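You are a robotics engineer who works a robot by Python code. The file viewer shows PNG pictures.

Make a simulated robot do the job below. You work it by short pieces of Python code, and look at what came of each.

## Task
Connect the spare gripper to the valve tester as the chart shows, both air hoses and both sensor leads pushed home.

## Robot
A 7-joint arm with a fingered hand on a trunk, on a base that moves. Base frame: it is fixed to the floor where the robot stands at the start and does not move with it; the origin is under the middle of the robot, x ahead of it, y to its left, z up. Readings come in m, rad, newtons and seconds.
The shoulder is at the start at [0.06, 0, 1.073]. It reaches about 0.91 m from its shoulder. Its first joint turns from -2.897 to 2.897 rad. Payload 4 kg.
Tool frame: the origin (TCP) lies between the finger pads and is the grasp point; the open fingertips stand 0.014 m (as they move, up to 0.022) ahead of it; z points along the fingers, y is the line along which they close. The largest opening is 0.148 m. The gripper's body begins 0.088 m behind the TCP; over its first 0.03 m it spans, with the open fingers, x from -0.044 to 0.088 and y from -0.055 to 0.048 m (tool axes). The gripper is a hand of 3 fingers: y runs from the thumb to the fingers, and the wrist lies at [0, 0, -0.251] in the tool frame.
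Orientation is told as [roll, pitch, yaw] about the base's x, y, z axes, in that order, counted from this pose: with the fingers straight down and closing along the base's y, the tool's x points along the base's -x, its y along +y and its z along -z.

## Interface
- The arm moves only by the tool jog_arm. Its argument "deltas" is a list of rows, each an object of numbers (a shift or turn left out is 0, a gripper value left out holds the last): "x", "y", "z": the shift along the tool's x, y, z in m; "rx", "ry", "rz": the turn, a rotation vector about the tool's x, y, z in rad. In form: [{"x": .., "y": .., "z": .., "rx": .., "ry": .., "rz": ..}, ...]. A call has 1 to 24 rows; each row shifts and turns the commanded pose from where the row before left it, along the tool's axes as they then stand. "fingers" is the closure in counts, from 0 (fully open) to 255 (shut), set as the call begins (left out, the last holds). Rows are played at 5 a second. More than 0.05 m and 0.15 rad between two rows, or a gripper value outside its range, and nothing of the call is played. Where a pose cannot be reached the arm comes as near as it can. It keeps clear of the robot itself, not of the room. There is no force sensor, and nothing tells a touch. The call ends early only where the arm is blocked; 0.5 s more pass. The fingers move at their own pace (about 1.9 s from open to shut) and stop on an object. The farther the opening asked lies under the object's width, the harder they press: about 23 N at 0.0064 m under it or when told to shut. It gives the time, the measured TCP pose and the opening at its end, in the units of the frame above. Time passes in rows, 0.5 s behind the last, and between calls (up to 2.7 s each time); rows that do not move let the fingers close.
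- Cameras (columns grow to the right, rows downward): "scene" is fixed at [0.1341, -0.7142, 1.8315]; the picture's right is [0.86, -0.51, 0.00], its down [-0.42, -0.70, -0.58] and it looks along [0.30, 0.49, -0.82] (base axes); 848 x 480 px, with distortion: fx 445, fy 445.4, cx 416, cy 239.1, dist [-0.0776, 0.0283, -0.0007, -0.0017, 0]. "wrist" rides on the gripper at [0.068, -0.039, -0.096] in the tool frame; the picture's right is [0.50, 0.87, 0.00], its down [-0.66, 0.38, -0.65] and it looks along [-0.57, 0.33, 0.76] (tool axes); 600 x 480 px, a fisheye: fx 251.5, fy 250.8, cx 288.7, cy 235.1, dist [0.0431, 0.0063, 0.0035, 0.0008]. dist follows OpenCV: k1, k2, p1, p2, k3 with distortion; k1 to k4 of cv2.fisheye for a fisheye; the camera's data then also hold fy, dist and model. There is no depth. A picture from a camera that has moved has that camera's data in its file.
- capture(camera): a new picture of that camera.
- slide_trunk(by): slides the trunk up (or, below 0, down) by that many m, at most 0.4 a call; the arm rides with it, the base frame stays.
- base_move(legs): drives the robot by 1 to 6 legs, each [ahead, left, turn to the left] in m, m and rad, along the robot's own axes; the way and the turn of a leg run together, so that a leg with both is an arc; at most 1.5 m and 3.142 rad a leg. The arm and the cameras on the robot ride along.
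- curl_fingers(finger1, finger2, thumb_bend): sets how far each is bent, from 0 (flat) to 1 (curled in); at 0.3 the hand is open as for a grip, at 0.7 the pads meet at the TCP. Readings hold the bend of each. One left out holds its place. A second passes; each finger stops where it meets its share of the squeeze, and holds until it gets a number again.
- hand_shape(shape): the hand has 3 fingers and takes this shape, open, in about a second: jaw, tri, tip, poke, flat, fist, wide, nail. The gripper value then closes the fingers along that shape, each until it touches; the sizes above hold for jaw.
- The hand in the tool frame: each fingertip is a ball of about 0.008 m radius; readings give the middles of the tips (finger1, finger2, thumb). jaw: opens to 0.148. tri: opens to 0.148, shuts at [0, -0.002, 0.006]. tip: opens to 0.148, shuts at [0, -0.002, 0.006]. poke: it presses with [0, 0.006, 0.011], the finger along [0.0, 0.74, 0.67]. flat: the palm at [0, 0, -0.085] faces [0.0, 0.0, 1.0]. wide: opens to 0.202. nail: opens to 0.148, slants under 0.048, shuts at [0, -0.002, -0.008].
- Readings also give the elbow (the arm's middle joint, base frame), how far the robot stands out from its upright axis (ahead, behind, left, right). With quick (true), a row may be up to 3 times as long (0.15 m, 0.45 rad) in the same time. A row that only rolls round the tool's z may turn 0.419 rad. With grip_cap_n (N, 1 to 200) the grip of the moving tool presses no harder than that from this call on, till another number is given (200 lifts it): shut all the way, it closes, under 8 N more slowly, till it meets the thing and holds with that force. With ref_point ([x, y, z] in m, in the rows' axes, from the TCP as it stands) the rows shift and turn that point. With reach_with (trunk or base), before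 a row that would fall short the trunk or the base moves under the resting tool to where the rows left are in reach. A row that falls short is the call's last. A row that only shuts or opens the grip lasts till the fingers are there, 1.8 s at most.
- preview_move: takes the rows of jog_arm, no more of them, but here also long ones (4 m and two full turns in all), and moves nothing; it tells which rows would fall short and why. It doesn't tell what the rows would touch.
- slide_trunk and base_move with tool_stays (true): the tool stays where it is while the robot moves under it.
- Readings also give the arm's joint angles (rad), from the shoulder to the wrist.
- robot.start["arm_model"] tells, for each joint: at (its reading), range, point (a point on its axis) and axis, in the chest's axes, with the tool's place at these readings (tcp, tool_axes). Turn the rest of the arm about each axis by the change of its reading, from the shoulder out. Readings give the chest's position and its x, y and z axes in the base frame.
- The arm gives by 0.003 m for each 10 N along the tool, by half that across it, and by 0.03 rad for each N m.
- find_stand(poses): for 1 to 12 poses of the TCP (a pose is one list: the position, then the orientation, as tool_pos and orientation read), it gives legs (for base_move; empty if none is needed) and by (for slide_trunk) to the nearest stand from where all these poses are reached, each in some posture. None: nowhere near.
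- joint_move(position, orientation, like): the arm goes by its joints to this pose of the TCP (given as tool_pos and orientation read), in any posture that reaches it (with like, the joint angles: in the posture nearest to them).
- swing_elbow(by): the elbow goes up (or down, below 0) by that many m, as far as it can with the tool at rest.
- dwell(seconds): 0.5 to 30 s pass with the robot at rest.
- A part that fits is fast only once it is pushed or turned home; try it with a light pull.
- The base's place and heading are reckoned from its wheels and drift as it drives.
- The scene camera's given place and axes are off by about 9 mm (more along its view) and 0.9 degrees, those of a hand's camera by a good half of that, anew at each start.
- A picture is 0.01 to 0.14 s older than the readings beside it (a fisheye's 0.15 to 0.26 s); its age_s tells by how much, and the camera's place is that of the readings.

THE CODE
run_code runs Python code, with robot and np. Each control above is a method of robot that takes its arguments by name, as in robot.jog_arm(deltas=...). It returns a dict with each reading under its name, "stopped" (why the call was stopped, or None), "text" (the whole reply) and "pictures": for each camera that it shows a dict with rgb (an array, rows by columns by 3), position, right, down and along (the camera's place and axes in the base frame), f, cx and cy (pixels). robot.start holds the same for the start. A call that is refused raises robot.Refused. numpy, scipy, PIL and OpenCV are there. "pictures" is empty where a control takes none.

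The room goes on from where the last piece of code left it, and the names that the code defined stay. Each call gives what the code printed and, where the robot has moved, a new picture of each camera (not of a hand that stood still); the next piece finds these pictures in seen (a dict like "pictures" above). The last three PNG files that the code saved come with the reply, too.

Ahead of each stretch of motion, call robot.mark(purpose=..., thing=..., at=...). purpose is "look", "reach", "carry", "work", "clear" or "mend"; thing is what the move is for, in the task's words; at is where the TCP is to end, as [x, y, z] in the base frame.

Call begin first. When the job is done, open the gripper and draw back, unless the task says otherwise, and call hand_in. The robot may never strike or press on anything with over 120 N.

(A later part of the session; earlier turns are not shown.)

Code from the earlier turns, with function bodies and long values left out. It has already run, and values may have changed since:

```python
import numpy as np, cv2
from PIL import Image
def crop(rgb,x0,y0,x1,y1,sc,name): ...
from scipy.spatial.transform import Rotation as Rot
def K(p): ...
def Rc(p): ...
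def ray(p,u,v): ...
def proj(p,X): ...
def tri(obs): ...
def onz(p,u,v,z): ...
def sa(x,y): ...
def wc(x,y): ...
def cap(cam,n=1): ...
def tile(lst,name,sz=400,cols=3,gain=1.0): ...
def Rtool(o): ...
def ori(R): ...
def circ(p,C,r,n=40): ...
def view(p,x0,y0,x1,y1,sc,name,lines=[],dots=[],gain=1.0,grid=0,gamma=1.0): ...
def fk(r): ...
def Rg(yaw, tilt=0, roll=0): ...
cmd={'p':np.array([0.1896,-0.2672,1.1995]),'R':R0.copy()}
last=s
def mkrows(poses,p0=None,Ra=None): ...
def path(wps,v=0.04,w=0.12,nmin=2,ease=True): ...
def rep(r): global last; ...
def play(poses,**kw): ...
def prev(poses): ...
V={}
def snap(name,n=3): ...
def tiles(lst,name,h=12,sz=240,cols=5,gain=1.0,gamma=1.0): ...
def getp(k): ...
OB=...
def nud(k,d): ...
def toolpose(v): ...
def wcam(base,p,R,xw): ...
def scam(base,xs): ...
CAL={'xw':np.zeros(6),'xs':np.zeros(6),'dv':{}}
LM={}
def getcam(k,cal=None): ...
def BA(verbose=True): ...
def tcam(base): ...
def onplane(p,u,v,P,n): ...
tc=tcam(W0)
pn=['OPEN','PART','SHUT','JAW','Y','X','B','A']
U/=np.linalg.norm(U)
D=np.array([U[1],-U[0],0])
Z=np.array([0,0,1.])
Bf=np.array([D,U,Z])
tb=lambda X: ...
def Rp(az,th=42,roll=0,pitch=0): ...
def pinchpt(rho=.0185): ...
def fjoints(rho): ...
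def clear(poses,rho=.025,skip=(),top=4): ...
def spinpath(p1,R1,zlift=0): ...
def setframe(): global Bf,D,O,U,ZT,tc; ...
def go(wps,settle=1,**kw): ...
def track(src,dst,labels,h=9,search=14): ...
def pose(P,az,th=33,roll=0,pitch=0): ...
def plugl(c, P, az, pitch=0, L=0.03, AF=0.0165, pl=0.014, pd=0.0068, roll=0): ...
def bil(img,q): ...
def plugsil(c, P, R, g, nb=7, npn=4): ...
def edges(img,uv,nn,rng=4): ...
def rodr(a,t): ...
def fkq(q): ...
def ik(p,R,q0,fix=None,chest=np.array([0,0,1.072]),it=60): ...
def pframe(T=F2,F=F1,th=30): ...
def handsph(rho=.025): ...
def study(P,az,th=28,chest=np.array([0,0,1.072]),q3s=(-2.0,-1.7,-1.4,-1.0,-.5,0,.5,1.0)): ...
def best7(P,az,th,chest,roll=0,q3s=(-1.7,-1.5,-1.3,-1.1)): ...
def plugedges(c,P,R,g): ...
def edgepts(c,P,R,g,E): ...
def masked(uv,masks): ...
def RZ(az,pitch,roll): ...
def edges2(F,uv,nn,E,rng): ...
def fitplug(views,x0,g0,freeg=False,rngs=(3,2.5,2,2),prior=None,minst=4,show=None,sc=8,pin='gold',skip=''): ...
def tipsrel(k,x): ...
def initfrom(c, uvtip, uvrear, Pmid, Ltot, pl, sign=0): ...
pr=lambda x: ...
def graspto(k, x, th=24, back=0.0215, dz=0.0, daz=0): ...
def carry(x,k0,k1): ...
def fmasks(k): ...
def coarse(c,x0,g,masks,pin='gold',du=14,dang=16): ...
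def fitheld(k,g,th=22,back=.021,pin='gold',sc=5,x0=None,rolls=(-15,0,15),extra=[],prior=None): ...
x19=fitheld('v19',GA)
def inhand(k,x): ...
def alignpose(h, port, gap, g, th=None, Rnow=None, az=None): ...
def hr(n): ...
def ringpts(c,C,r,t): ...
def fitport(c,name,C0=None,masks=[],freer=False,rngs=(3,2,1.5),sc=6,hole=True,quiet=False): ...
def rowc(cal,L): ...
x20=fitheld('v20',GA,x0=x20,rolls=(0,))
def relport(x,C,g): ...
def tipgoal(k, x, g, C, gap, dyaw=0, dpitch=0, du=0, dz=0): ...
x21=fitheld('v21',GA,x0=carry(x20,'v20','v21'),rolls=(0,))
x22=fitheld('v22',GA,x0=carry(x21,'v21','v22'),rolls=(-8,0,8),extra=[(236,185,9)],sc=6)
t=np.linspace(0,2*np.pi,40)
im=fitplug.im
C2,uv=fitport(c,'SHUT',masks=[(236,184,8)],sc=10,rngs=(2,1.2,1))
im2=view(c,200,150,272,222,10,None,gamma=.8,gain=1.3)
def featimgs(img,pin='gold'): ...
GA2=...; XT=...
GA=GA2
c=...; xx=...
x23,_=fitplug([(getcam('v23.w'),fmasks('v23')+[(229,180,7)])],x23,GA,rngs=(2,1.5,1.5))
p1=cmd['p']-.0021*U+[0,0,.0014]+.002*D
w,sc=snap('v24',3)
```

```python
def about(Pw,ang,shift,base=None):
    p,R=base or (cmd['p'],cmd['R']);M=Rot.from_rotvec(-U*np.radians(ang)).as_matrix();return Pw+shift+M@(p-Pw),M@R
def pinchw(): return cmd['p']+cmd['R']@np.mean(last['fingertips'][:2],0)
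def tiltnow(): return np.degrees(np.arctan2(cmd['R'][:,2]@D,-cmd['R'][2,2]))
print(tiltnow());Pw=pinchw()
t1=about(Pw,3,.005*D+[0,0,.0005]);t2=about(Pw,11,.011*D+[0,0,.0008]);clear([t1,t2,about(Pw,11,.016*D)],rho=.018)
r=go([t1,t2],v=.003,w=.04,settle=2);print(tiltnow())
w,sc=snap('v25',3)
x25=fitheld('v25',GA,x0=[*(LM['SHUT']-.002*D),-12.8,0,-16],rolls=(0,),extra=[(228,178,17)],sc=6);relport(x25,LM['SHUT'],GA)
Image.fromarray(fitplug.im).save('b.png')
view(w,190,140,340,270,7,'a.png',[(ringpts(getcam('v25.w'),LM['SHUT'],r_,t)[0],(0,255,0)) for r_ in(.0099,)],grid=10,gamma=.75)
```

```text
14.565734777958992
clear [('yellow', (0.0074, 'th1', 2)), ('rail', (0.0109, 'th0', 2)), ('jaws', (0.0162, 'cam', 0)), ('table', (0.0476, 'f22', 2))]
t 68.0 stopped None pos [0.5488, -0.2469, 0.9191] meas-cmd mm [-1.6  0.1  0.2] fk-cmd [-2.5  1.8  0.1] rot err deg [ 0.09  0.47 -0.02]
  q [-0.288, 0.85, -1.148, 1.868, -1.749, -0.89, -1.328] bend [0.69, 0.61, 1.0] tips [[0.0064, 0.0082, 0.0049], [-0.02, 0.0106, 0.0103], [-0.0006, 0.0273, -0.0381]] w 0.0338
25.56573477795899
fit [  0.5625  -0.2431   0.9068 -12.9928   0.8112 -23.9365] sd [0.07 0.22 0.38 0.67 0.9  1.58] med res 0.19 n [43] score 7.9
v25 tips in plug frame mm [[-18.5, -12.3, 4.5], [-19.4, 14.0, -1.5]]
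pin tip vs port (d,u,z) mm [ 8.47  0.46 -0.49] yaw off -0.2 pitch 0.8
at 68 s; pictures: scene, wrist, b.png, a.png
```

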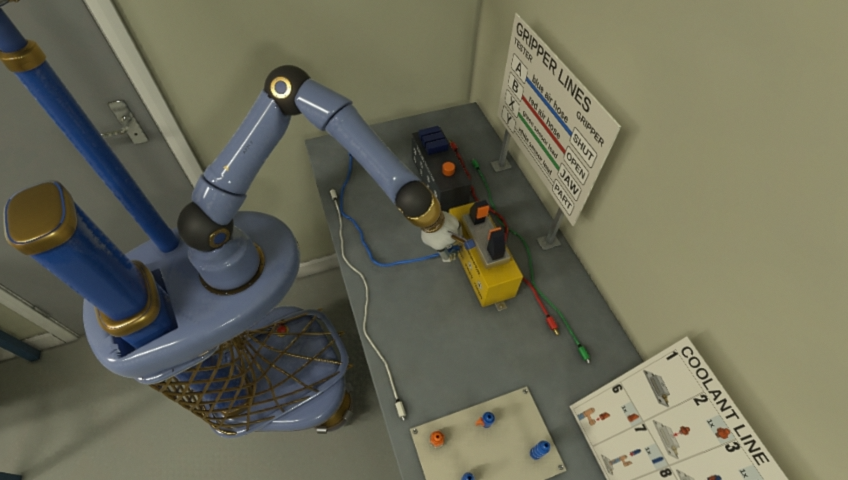

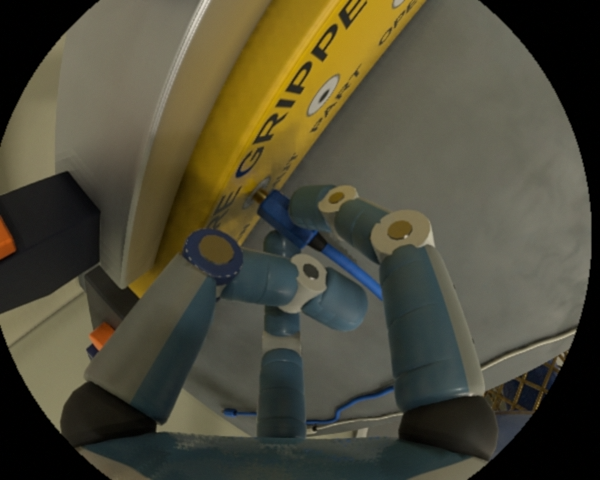

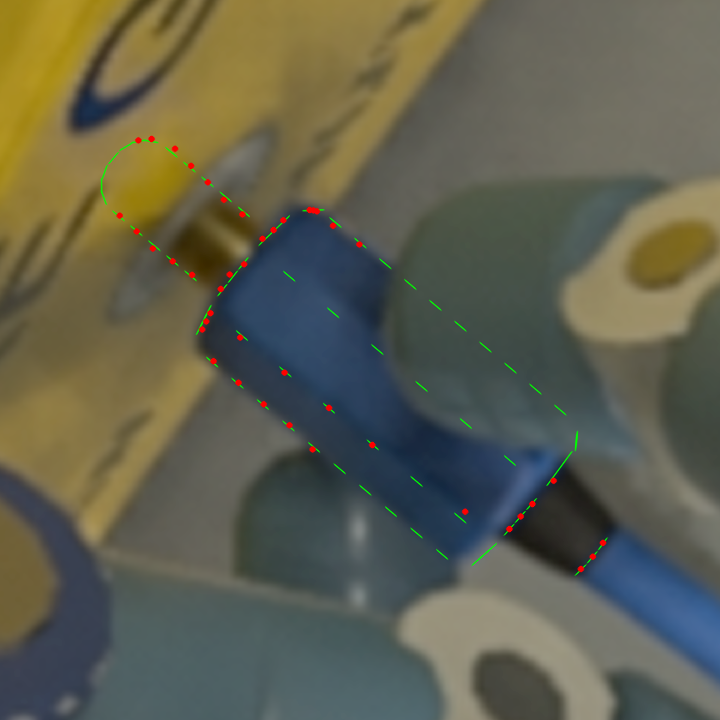

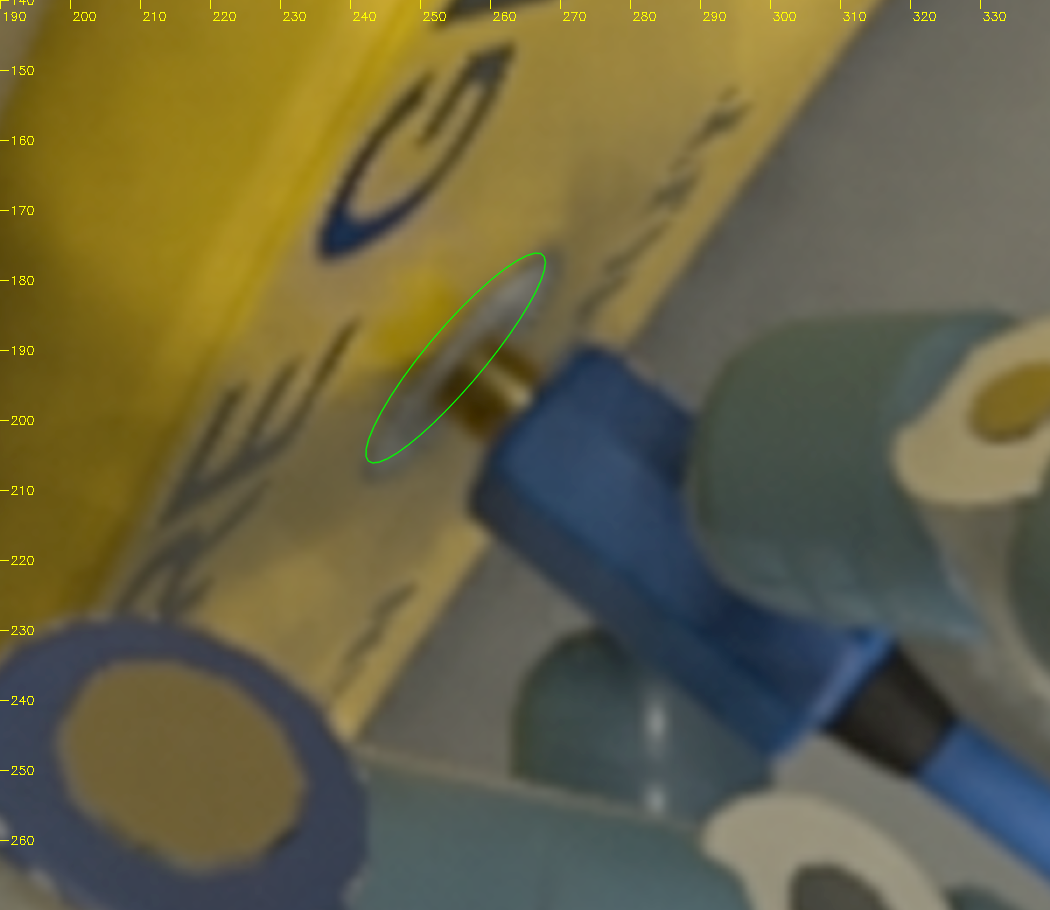

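```python
t1=about(pinchw(),2,.007*D-.0005*U)
r=go([t1],v=.0025,settle=2)
w,sc=snap('v26',3)
def showport(k,name,fn='a.png'):
    c=getcam(k+'.w');t=np.linspace(0,2*np.pi,40)
    return view(c,200,140,350,270,7,fn,[(ringpts(c,LM[name],.0112,t)[0],(0,255,0))],grid=10,gamma=.7)
showport('v26','SHUT')
x26=fitheld('v26',GA,x0=[*(LM['SHUT']-.002*D),-12.8,0,-22],rolls=(0,),extra=[(243,182,19)],sc=6);relport(x26,LM['SHUT'],GA)
```

```text
t 69.8 stopped None pos [0.5528, -0.2489, 0.9196] meas-cmd mm [-4.   0.1  0.6] fk-cmd [-3.2  1.5  0.6] rot err deg [ 0.07  0.29 -0.01]
  q [-0.276, 0.841, -1.129, 1.878, -1.698, -0.866, -1.377] bend [0.7, 0.6, 0.99] tips [[0.0063, 0.0085, 0.0047], [-0.02, 0.0117, 0.0093], [-0.0006, 0.0273, -0.0381]] w 0.0332
fit [  0.5632  -0.2434   0.9064 -11.7152   1.9916 -24.9508] sd [0.07 0.22 0.37 0.71 0.95 1.46] med res 0.15 n [39] score 9.16
v26 tips in plug frame mm [[-13.8, -12.7, 5.7], [-15.1, 13.6, 0.0]]
pin tip vs port (d,u,z) mm [ 9.16  0.62 -0.6 ] yaw off 1.1 pitch 2.0
at 70 s; pictures: scene, wrist, a.png
```

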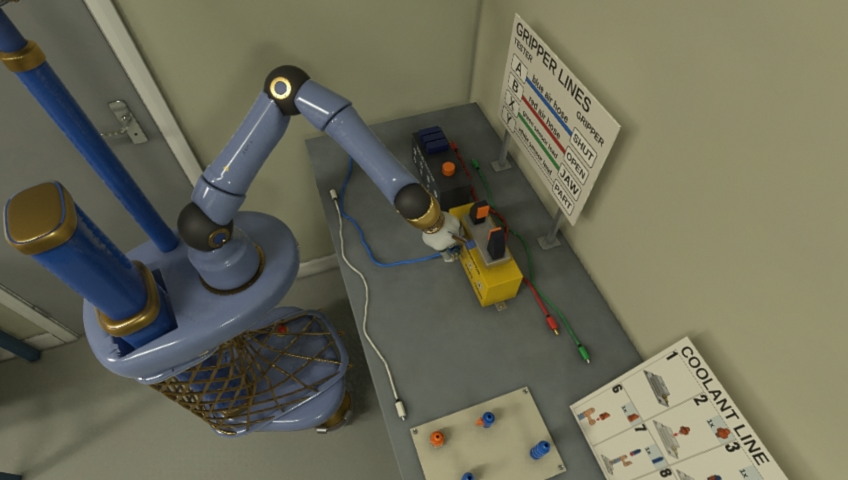

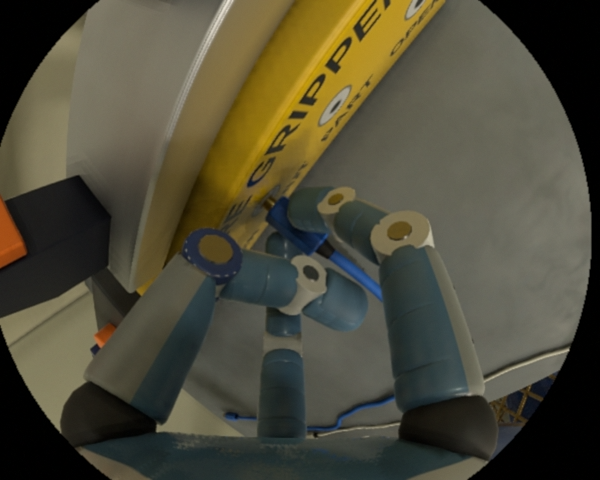

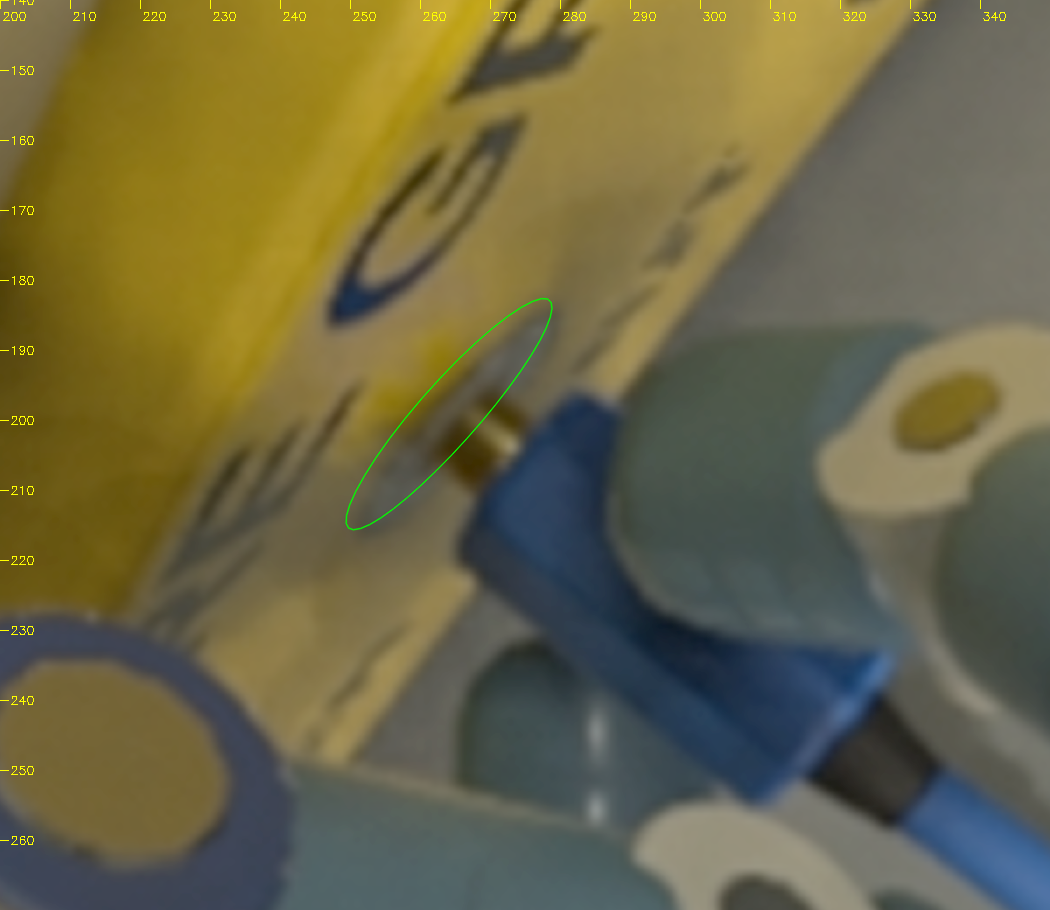

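```python
r=go([(cmd['p']-.006*D,None)],v=.004,settle=0)
r=robot.curl_fingers(finger1=0.60,finger2=0.60);rep(r)
def tipspose(Pw,az,th,ymid=.0055):
    R=pose([0,0,0],az,th)[1];return Pw-R@np.array([0,ymid,.006]),R
AZ=np.degrees(np.arctan2(D[1],D[0]))
tg=tipspose(LM['SHUT']-(.006+.0304+.0085)*D,AZ,35)
print((Bf@(tg[0]-cmd['p'])*1e3).round(1))
r=go([(cmd['p']+.004*U-.004*D,None),tg],v=.008,w=.06,settle=2)
w,sc=snap('v27',3)
c=getcam('v27.w')
x27,_=fitplug([(c,fmasks('v27')+[(*proj(c,LM['SHUT']+.008*D),17)])],[*(LM['SHUT']-.006*D),-12.8,0,-22],GA,rngs=(5,3,2,2),show='b.png',sc=6);relport(x27,LM['SHUT'],GA);tipsrel('v27',x27)
view(w,180,130,360,280,6,'a.png',grid=10,gamma=.7)
```

```text
t 70.5 stopped None pos [0.5502, -0.2484, 0.9188] meas-cmd mm [-0.7 -0.8 -0.2] fk-cmd [0.4 0.7 0.8] rot err deg [-0.03  0.08  0.05]
  q [-0.281, 0.833, -1.129, 1.895, -1.689, -0.859, -1.395] bend [0.7, 0.61, 0.99] tips [[0.0061, 0.0057, 0.0036], [-0.0196, 0.0089, 0.0099], [-0.0006, 0.0273, -0.0381]] w 0.0339
t 71.5 stopped None pos [0.5502, -0.2481, 0.9188] meas-cmd mm [-0.7 -0.5 -0.2] fk-cmd [0.4 0.9 0.7] rot err deg [-0.03  0.08  0.05]
  q [-0.281, 0.833, -1.129, 1.895, -1.689, -0.859, -1.395] bend [0.61, 0.61, 1.0] tips [[0.022, 0.0143, 0.0039], [-0.0196, 0.0089, 0.0099], [-0.0006, 0.0273, -0.0381]] w 0.0348
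[-26.3   6.5  -3.5]
t 73.3 stopped None pos [0.5264, -0.2342, 0.9153] meas-cmd mm [-0.3  1.3 -0.3] fk-cmd [-0.8  1.1  0.4] rot err deg [0.2  0.36 0.14]
  q [-0.323, 0.737, -1.105, 2.114, -1.417, -0.764, -1.689] bend [0.6, 0.6, 0.99] tips [[0.0226, 0.0134, 0.0055], [-0.023, 0.0126, 0.0062], [-0.0006, 0.0273, -0.0381]] w 0.0372
fit [  0.5647  -0.2447   0.9061 -17.8908   6.8483 -28.4192] sd [0.2  0.19 0.39 0.49 0.68 1.14] med res 0.32 n [50]
pin tip vs port (d,u,z) mm [10.8  -1.95  0.41] yaw off -5.1 pitch 6.8
v27 tips in plug frame mm [[-45.4, -25.6, 2.9], [-48.5, 19.9, 3.2]]
at 73 s; pictures: scene, wrist, b.png, a.png
```

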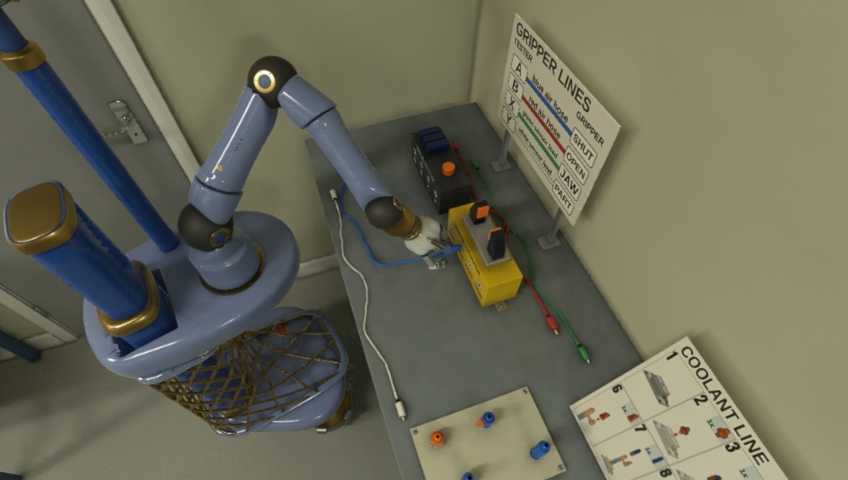

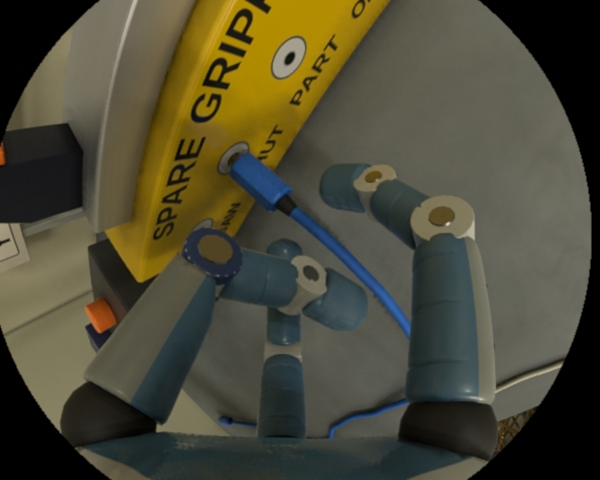

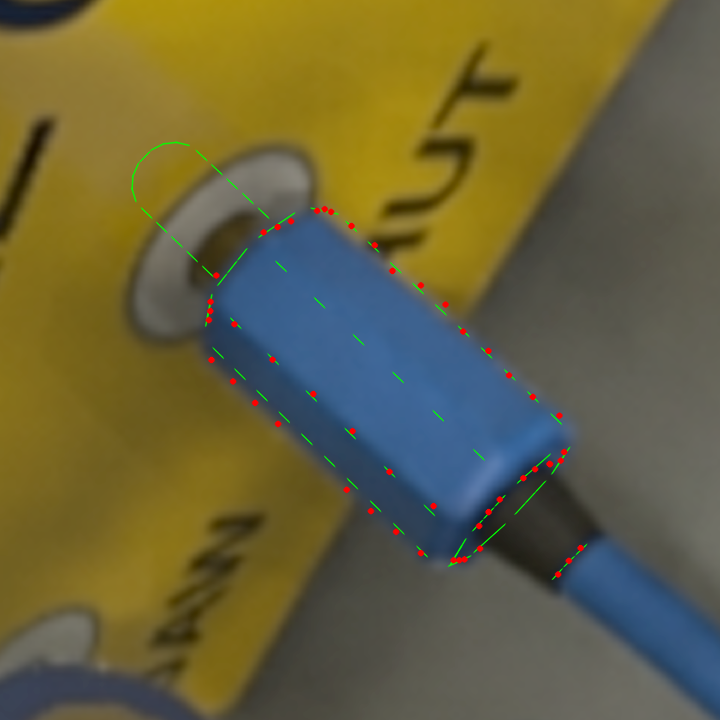

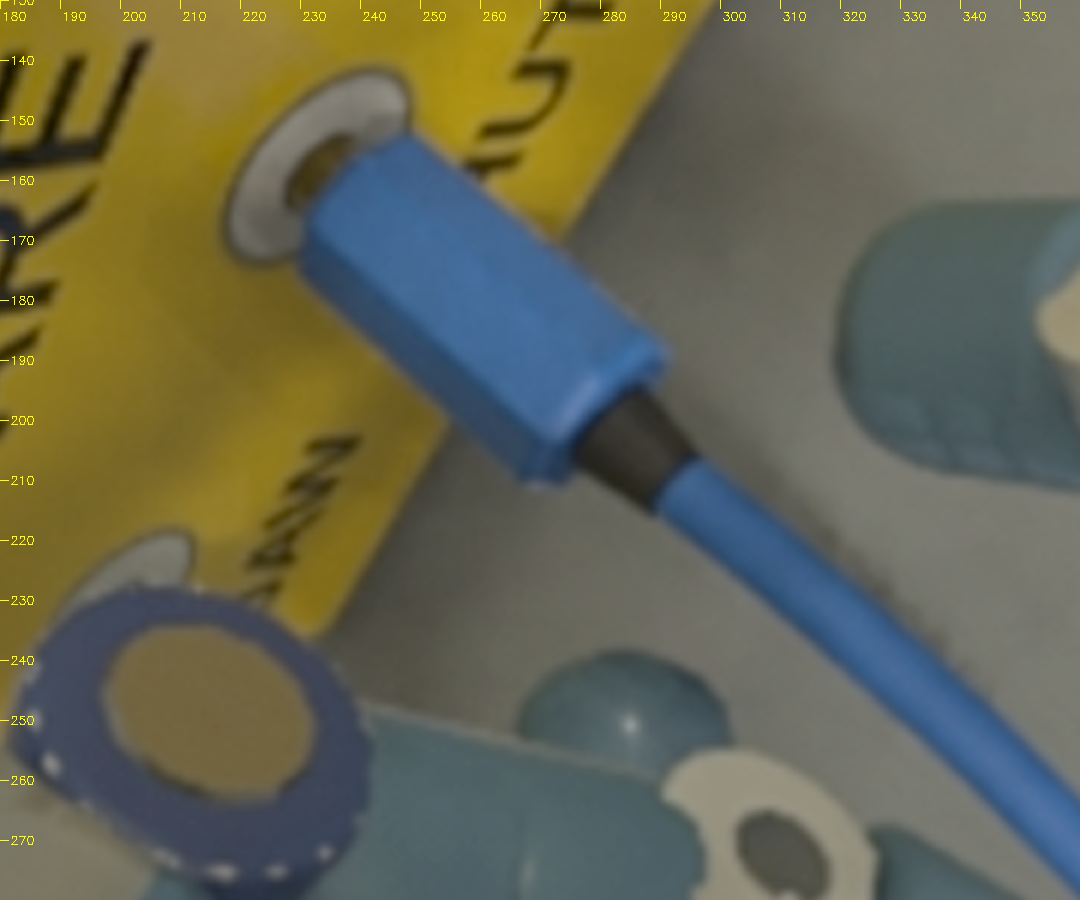

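```python
a=RZ(*x27[3:])[:,0];Bt=x27[:3]-.0385*a;print(Bf@(Bt-LM['SHUT']))
tg=tipspose(Bt+[0,0,.0003],AZ,35)
r=go([tg],v=.004,settle=0)
r=robot.curl_fingers(finger1=0.70,finger2=0.70);rep(r)
w,sc=snap('v28',1)
view(w,180,130,360,280,6,'a.png',grid=10,gamma=.7)
```

```text
[-0.0428  0.0028 -0.006 ]
t 74.1 stopped None pos [0.5282, -0.2335, 0.9094] meas-cmd mm [-1.2 -0.3 -0.4] fk-cmd [-0.5  0.4  1. ] rot err deg [-0.   -0.01  0.14]
  q [-0.321, 0.749, -1.091, 2.117, -1.379, -0.759, -1.716] bend [0.6, 0.6, 1.0] tips [[0.0236, 0.0134, 0.0061], [-0.023, 0.0126, 0.0062], [-0.0006, 0.0273, -0.0381]] w 0.0371
t 75.3 stopped None pos [0.5277, -0.2341, 0.9096] meas-cmd mm [-1.7 -0.9 -0.2] fk-cmd [-1.9 -0.6  1. ] rot err deg [-0.   -0.01  0.14]
  q [-0.321, 0.749, -1.093, 2.119, -1.379, -0.759, -1.717] bend [0.68, 0.68, 1.0] tips [[0.0078, 0.0051, 0.0075], [-0.0079, 0.0037, 0.007], [-0.0006, 0.0273, -0.0381]] w 0.0371
at 75 s; pictures: scene, wrist, a.png
```

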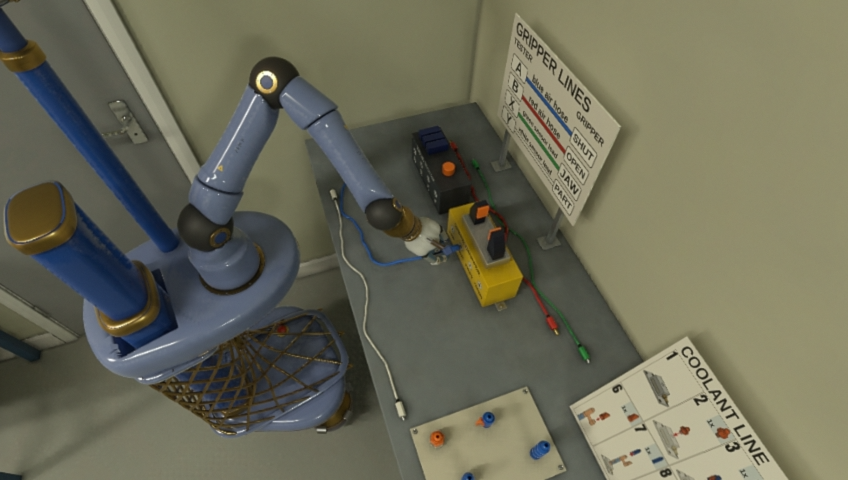

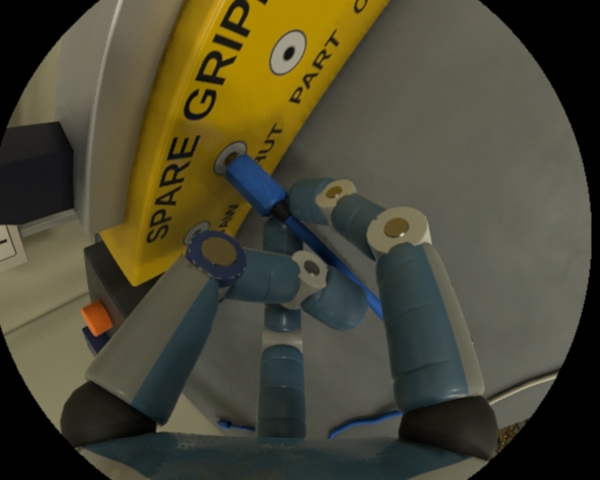

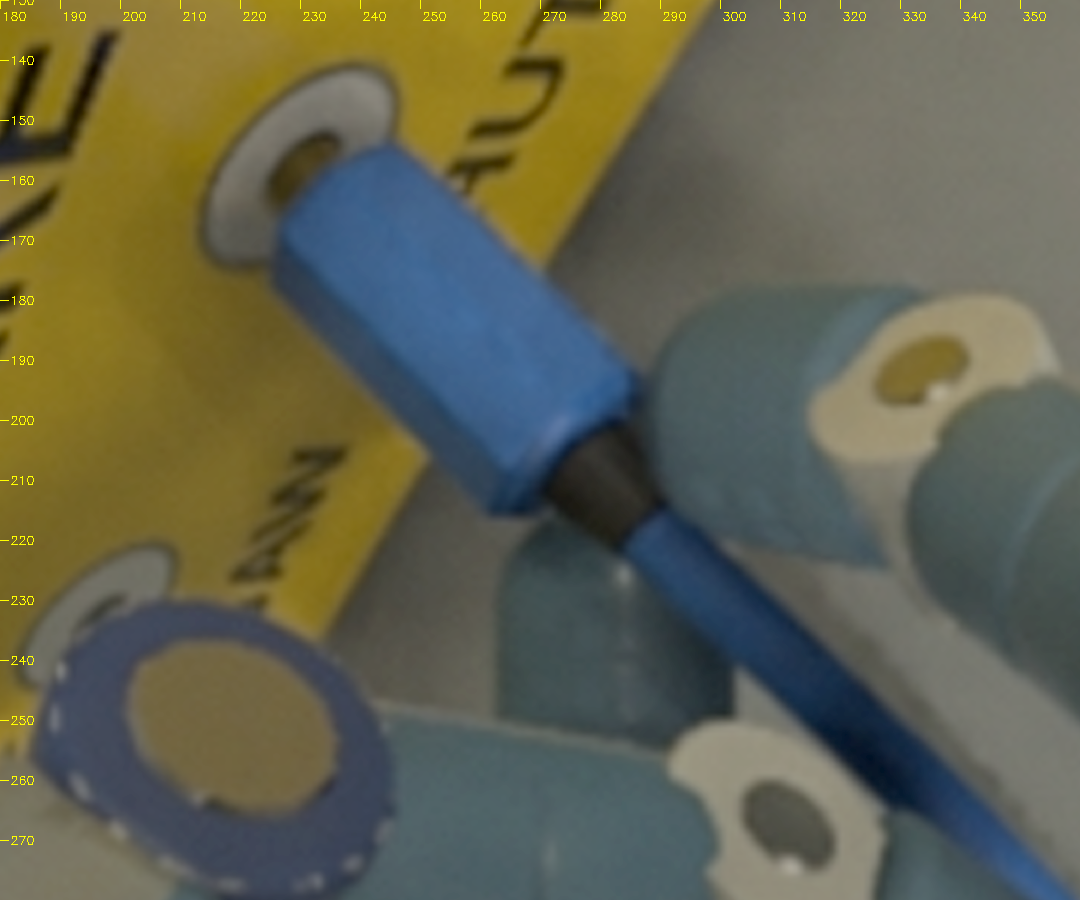

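```python
c=getcam('v28.w')
x28,_=fitplug([(c,[(306,200,17),(*proj(c,LM['SHUT']+.008*D),17)])],x27+[0,0,0,-2,-3,0],GA,rngs=(5,3,2,2),show='b.png',sc=6);relport(x28,LM['SHUT'],GA);tipsrel('v28',x28)
C3,uv=fitport(c,'PART',sc=10,rngs=(3,1.5,1))
print(Bf@(pinchw()-LM['SHUT']))
view(V['v28']['s'],400,215,490,290,10,'c.png',grid=10)
```

```text
fit [  0.5601  -0.2454   0.9109 -13.8333  -1.4254 -25.8252] sd [0.33 0.2  0.41 0.54 0.72 0.93] med res 0.29 n [51]
pin tip vs port (d,u,z) mm [ 6.58 -2.54  3.03] yaw off -1.0 pitch -1.4
v28 tips in plug frame mm [[-33.8, -4.4, -10.3], [-33.3, 11.3, -9.1]]
PART px 288.44 53.04 C-LM (d,u,z) mm [-2.91 -0.95  2.19] r [9.9 3.2] n [32, 32]
[-0.0412  0.0029 -0.0061]
at 75 s; pictures: b.png, c.png
```

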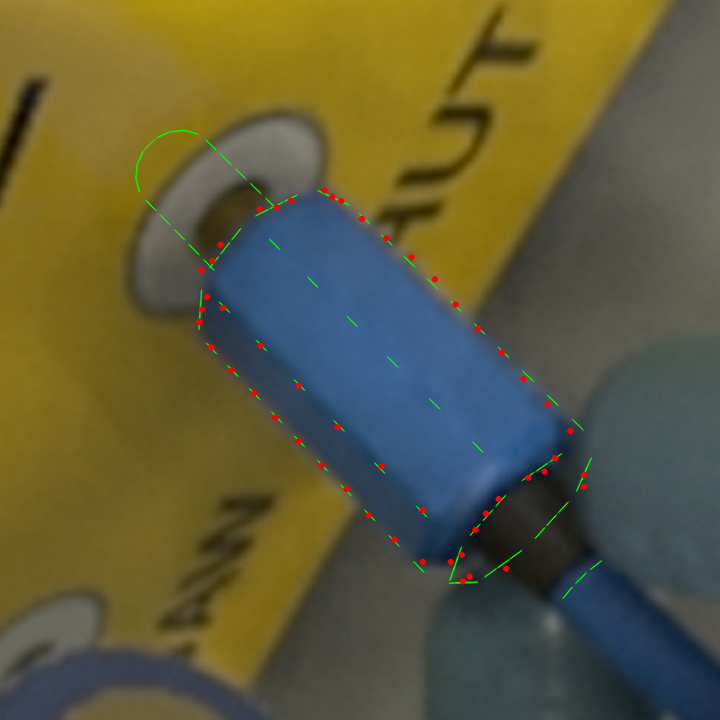

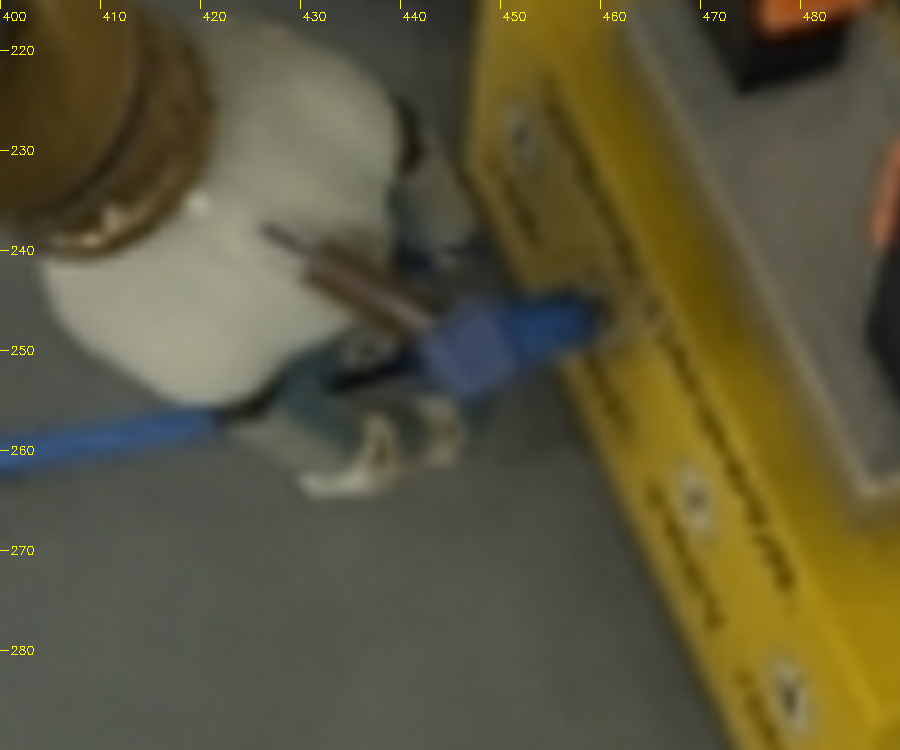

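```python
r=robot.curl_fingers(finger1=0.675,finger2=0.675);rep(r)
tg=tipspose(LM['SHUT']-.045*D-.0015*Z,AZ,35,ymid=.0062);print((Bf@(tg[0]-cmd['p'])*1e3).round(1))
r=go([tg],v=.003,settle=2)
w,sc=snap('v29',2)
def seated(k,name,g,x0=None,pin='gold',extra=[],sc=6,other=None):
    c=getcam(k+'.w');off=np.zeros(3)
    other=other or pn[(pn.index(name)-1) if name not in('OPEN','Y') else pn.index(name)+1]
    if other!='none':
        C3,uv=fitport(c,other,sc=10,rngs=(4,2,1.2),freer=True,quiet=True);off=C3-LM[other];print('view offset',(Bf@off*1e3).round(1))
    Cp=LM[name]+off;x0=[*(Cp-.004*D),AZ,0,-25] if x0 is None else x0
    prior=lambda x:(Bf@(x[:3]+RZ(*x[3:])[:,0]*.006-Cp))[1:]/.0006
    MK=fmasks(k)+[(*proj(c,Cp+.008*D),16)]+extra
    x,_=fitplug([(c,MK)],x0,g,rngs=(6,4,3,2,2),sc=sc,prior=prior,pin=pin,skip='pt')
    print('body front gap mm',round(float((Cp-x[:3])@D*1e3),1),'yaw',round(x[3]-AZ,1),'pitch',round(x[4],1));tipsrel(k,x);return x
x29=seated('v29','SHUT',GA);Image.fromarray(fitplug.im).save('b.png')
view(w,180,130,360,280,6,'a.png',grid=10,gamma=.7)
```

```text
t 76.6 stopped None pos [0.5292, -0.2322, 0.9085] meas-cmd mm [-0.2  1.  -1.3] fk-cmd [-1.1  0.4  0.6] rot err deg [-0.   -0.01  0.14]
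  q [-0.321, 0.749, -1.091, 2.119, -1.377, -0.759, -1.717] bend [0.67, 0.67, 1.0] tips [[0.0103, 0.0068, 0.0087], [-0.0106, 0.0051, 0.0068], [0.0002, 0.0268, -0.042]] w 0.0403
[-1.6 -2.8  4.7]
t 77.9 stopped None pos [0.5268, -0.2353, 0.9149] meas-cmd mm [-0.4  0.3  0.4] fk-cmd [-0.5  0.5  0.9] rot err deg [-0.19 -0.08  0.19]
  q [-0.319, 0.738, -1.1, 2.117, -1.398, -0.763, -1.709] bend [0.67, 0.67, 1.0] tips [[0.0103, 0.0068, 0.0087], [-0.0112, 0.0052, 0.0079], [-0.0003, 0.0283, -0.0408]] w 0.0399
view offset [-0.5 -0.1 -0.3]
fit [  0.5639  -0.2468   0.9118 -16.5844   2.2611 -25.1753] sd [0.4  0.5  0.85 0.53 0.69 0.97] med res 0.27 n [47]
body front gap mm 4.6 yaw -3.8 pitch 2.3
v29 tips in plug frame mm [[-38.9, -9.9, -6.4], [-39.4, 11.6, -4.8]]
at 78 s; pictures: scene, wrist, b.png, a.png
```

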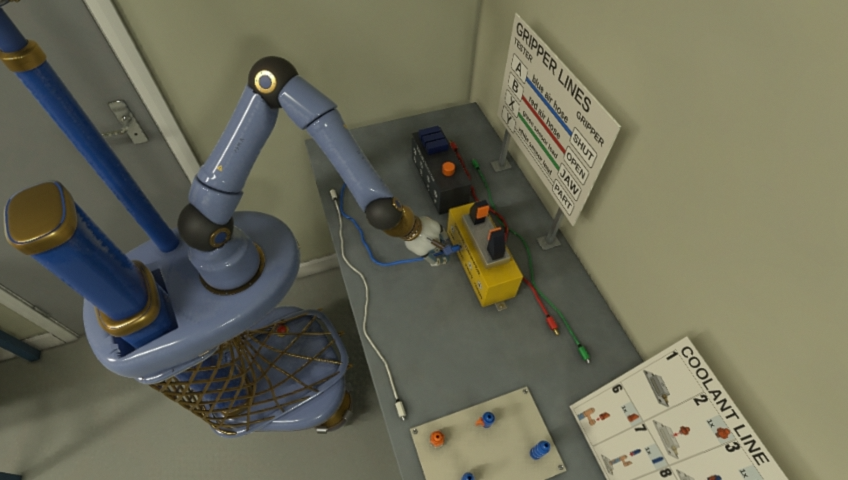

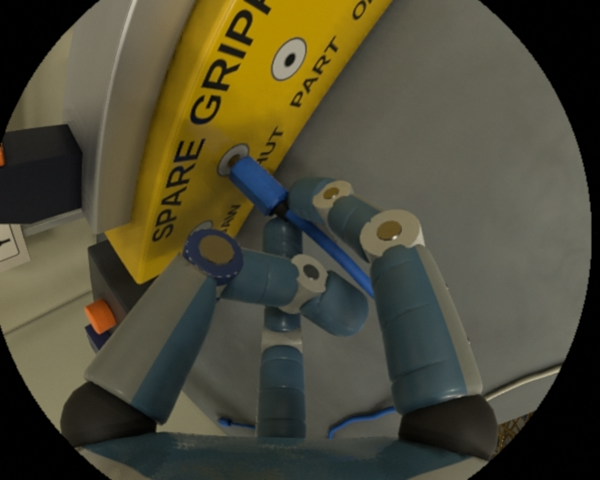

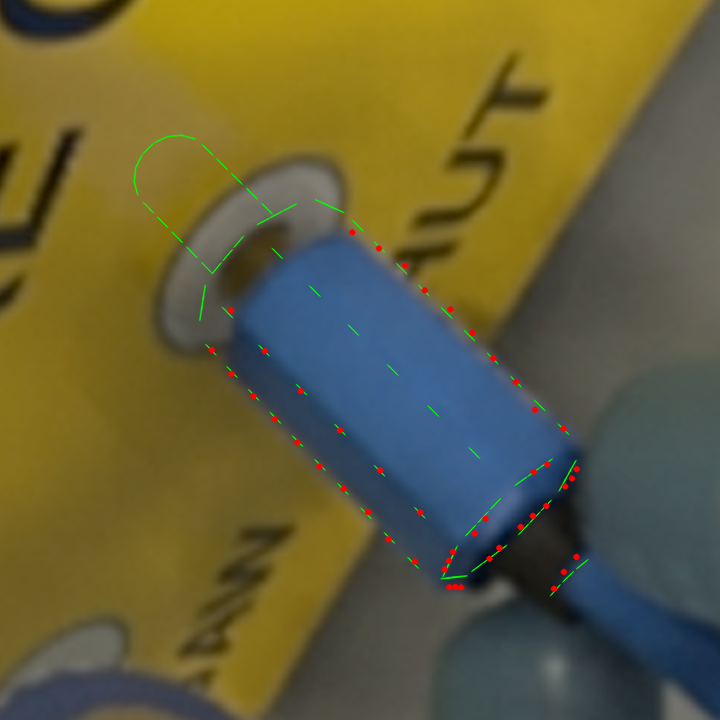

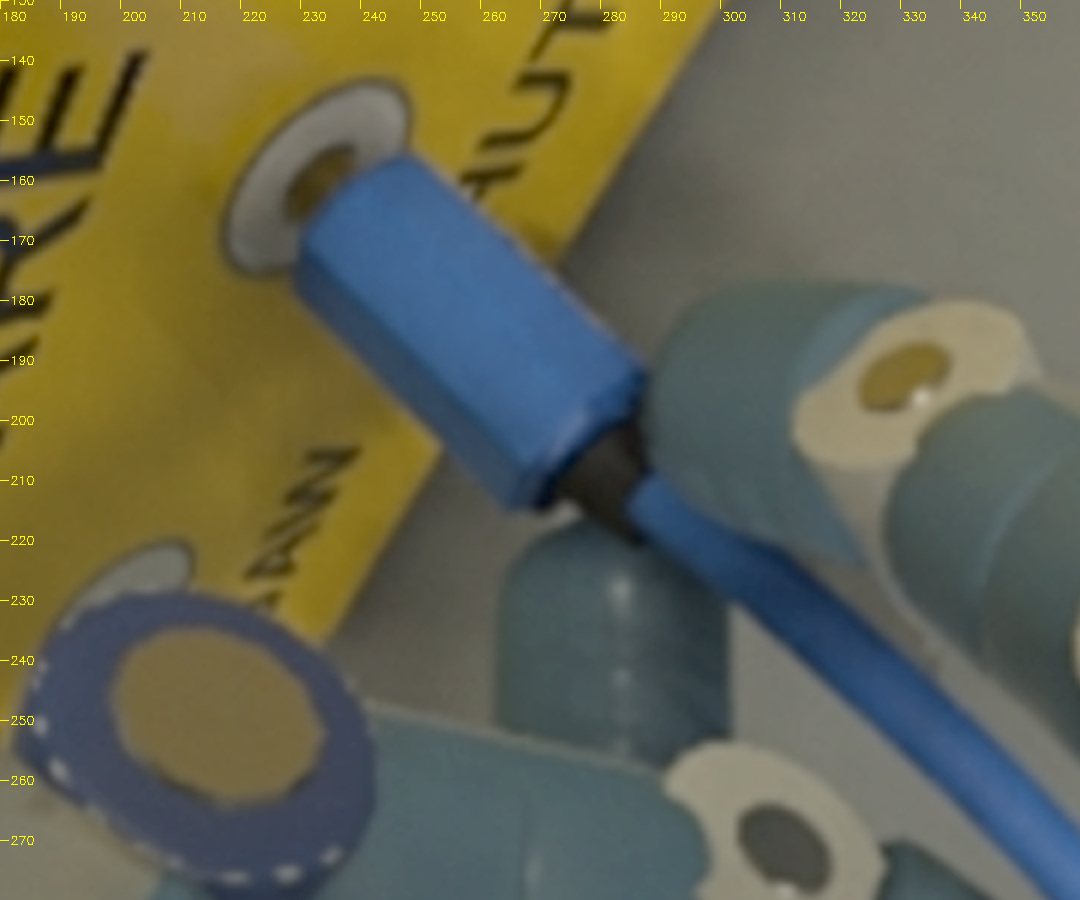

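```python
def seated(k,name,g,x0=None,pin='gold',extra=[],sc=6,other=None,gap0=.004,rad=0):
    c=getcam(k+'.w');off=np.zeros(3)
    other=other or pn[(pn.index(name)-1) if name not in('OPEN','Y') else pn.index(name)+1]
    if other!='none':
        C3,uv=fitport(c,other,sc=10,rngs=(5,2,1.2),freer=True,quiet=True);off=C3-LM[other];print('view offset',(Bf@off*1e3).round(1))
    Cp=LM[name]+off;x0=[*(Cp-gap0*D),AZ-2,3,-25] if x0 is None else x0
    prior=lambda x:(Bf@(x[:3]+RZ(*x[3:])[:,0]*.006-Cp))[1:]/.00025
    MK=fmasks(k)+extra
    x,_=fitplug([(c,MK)],x0,g,rngs=(5,4,3,2,2),sc=sc,prior=prior,pin=pin,skip='pt')
    print('body front gap mm',round(float((Cp-x[:3])@D*1e3),1),'yaw',round(x[3]-AZ,1),'pitch',round(x[4],1));tipsrel(k,x);return x
x29=seated('v29','SHUT',GA,gap0=.006);im=fitplug.im
p0=cmd['p'].copy()
r=go([(p0+.004*D,None),(p0+.009*D+.0015*Z,None),(p0+.013*D+.002*Z,None)],v=.003,settle=2)
w,sc=snap('v30',2)
x30=seated('v30','SHUT',GA,gap0=.003);Image.fromarray(np.hstack([im,fitplug.im])).save('b.png')
view(w,180,130,360,280,6,'a.png',grid=10,gamma=.7)
```

```text
view offset [-0.5 -0.1 -0.3]
fit [  0.5587  -0.2459   0.9127 -11.3178  -4.3585 -24.6601] sd [0.24 0.2  0.41 0.52 0.57 0.97] med res 0.37 n [48]
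body front gap mm 9.8 yaw 1.5 pitch -4.4
v29 tips in plug frame mm [[-33.3, -6.2, -11.3], [-32.1, 15.3, -9.7]]
t 80.1 stopped None pos [0.5332, -0.2378, 0.9159] meas-cmd mm [-6.6  0.7 -0.6] fk-cmd [-5.7  0.9 -0.1] rot err deg [-0.05  0.3  -0.04]
  q [-0.309, 0.75, -1.091, 2.079, -1.433, -0.759, -1.658] bend [0.66, 0.67, 1.0] tips [[0.0114, 0.0052, 0.0078], [-0.0113, 0.0049, 0.0073], [-0.0003, 0.028, -0.0387]] w 0.0384
view offset [-0.6 -0.4 -0.4]
fit [  0.5632  -0.2462   0.9104  -7.4858  -8.2663 -20.0011] sd [0.58 0.26 0.64 0.97 1.25 1.01] med res 0.26 n [41]
body front gap mm 5.2 yaw 5.3 pitch -8.3
v30 tips in plug frame mm [[-30.3, -6.7, -7.9], [-28.3, 15.9, -7.1]]
at 80 s; pictures: scene, wrist, b.png, a.png
```

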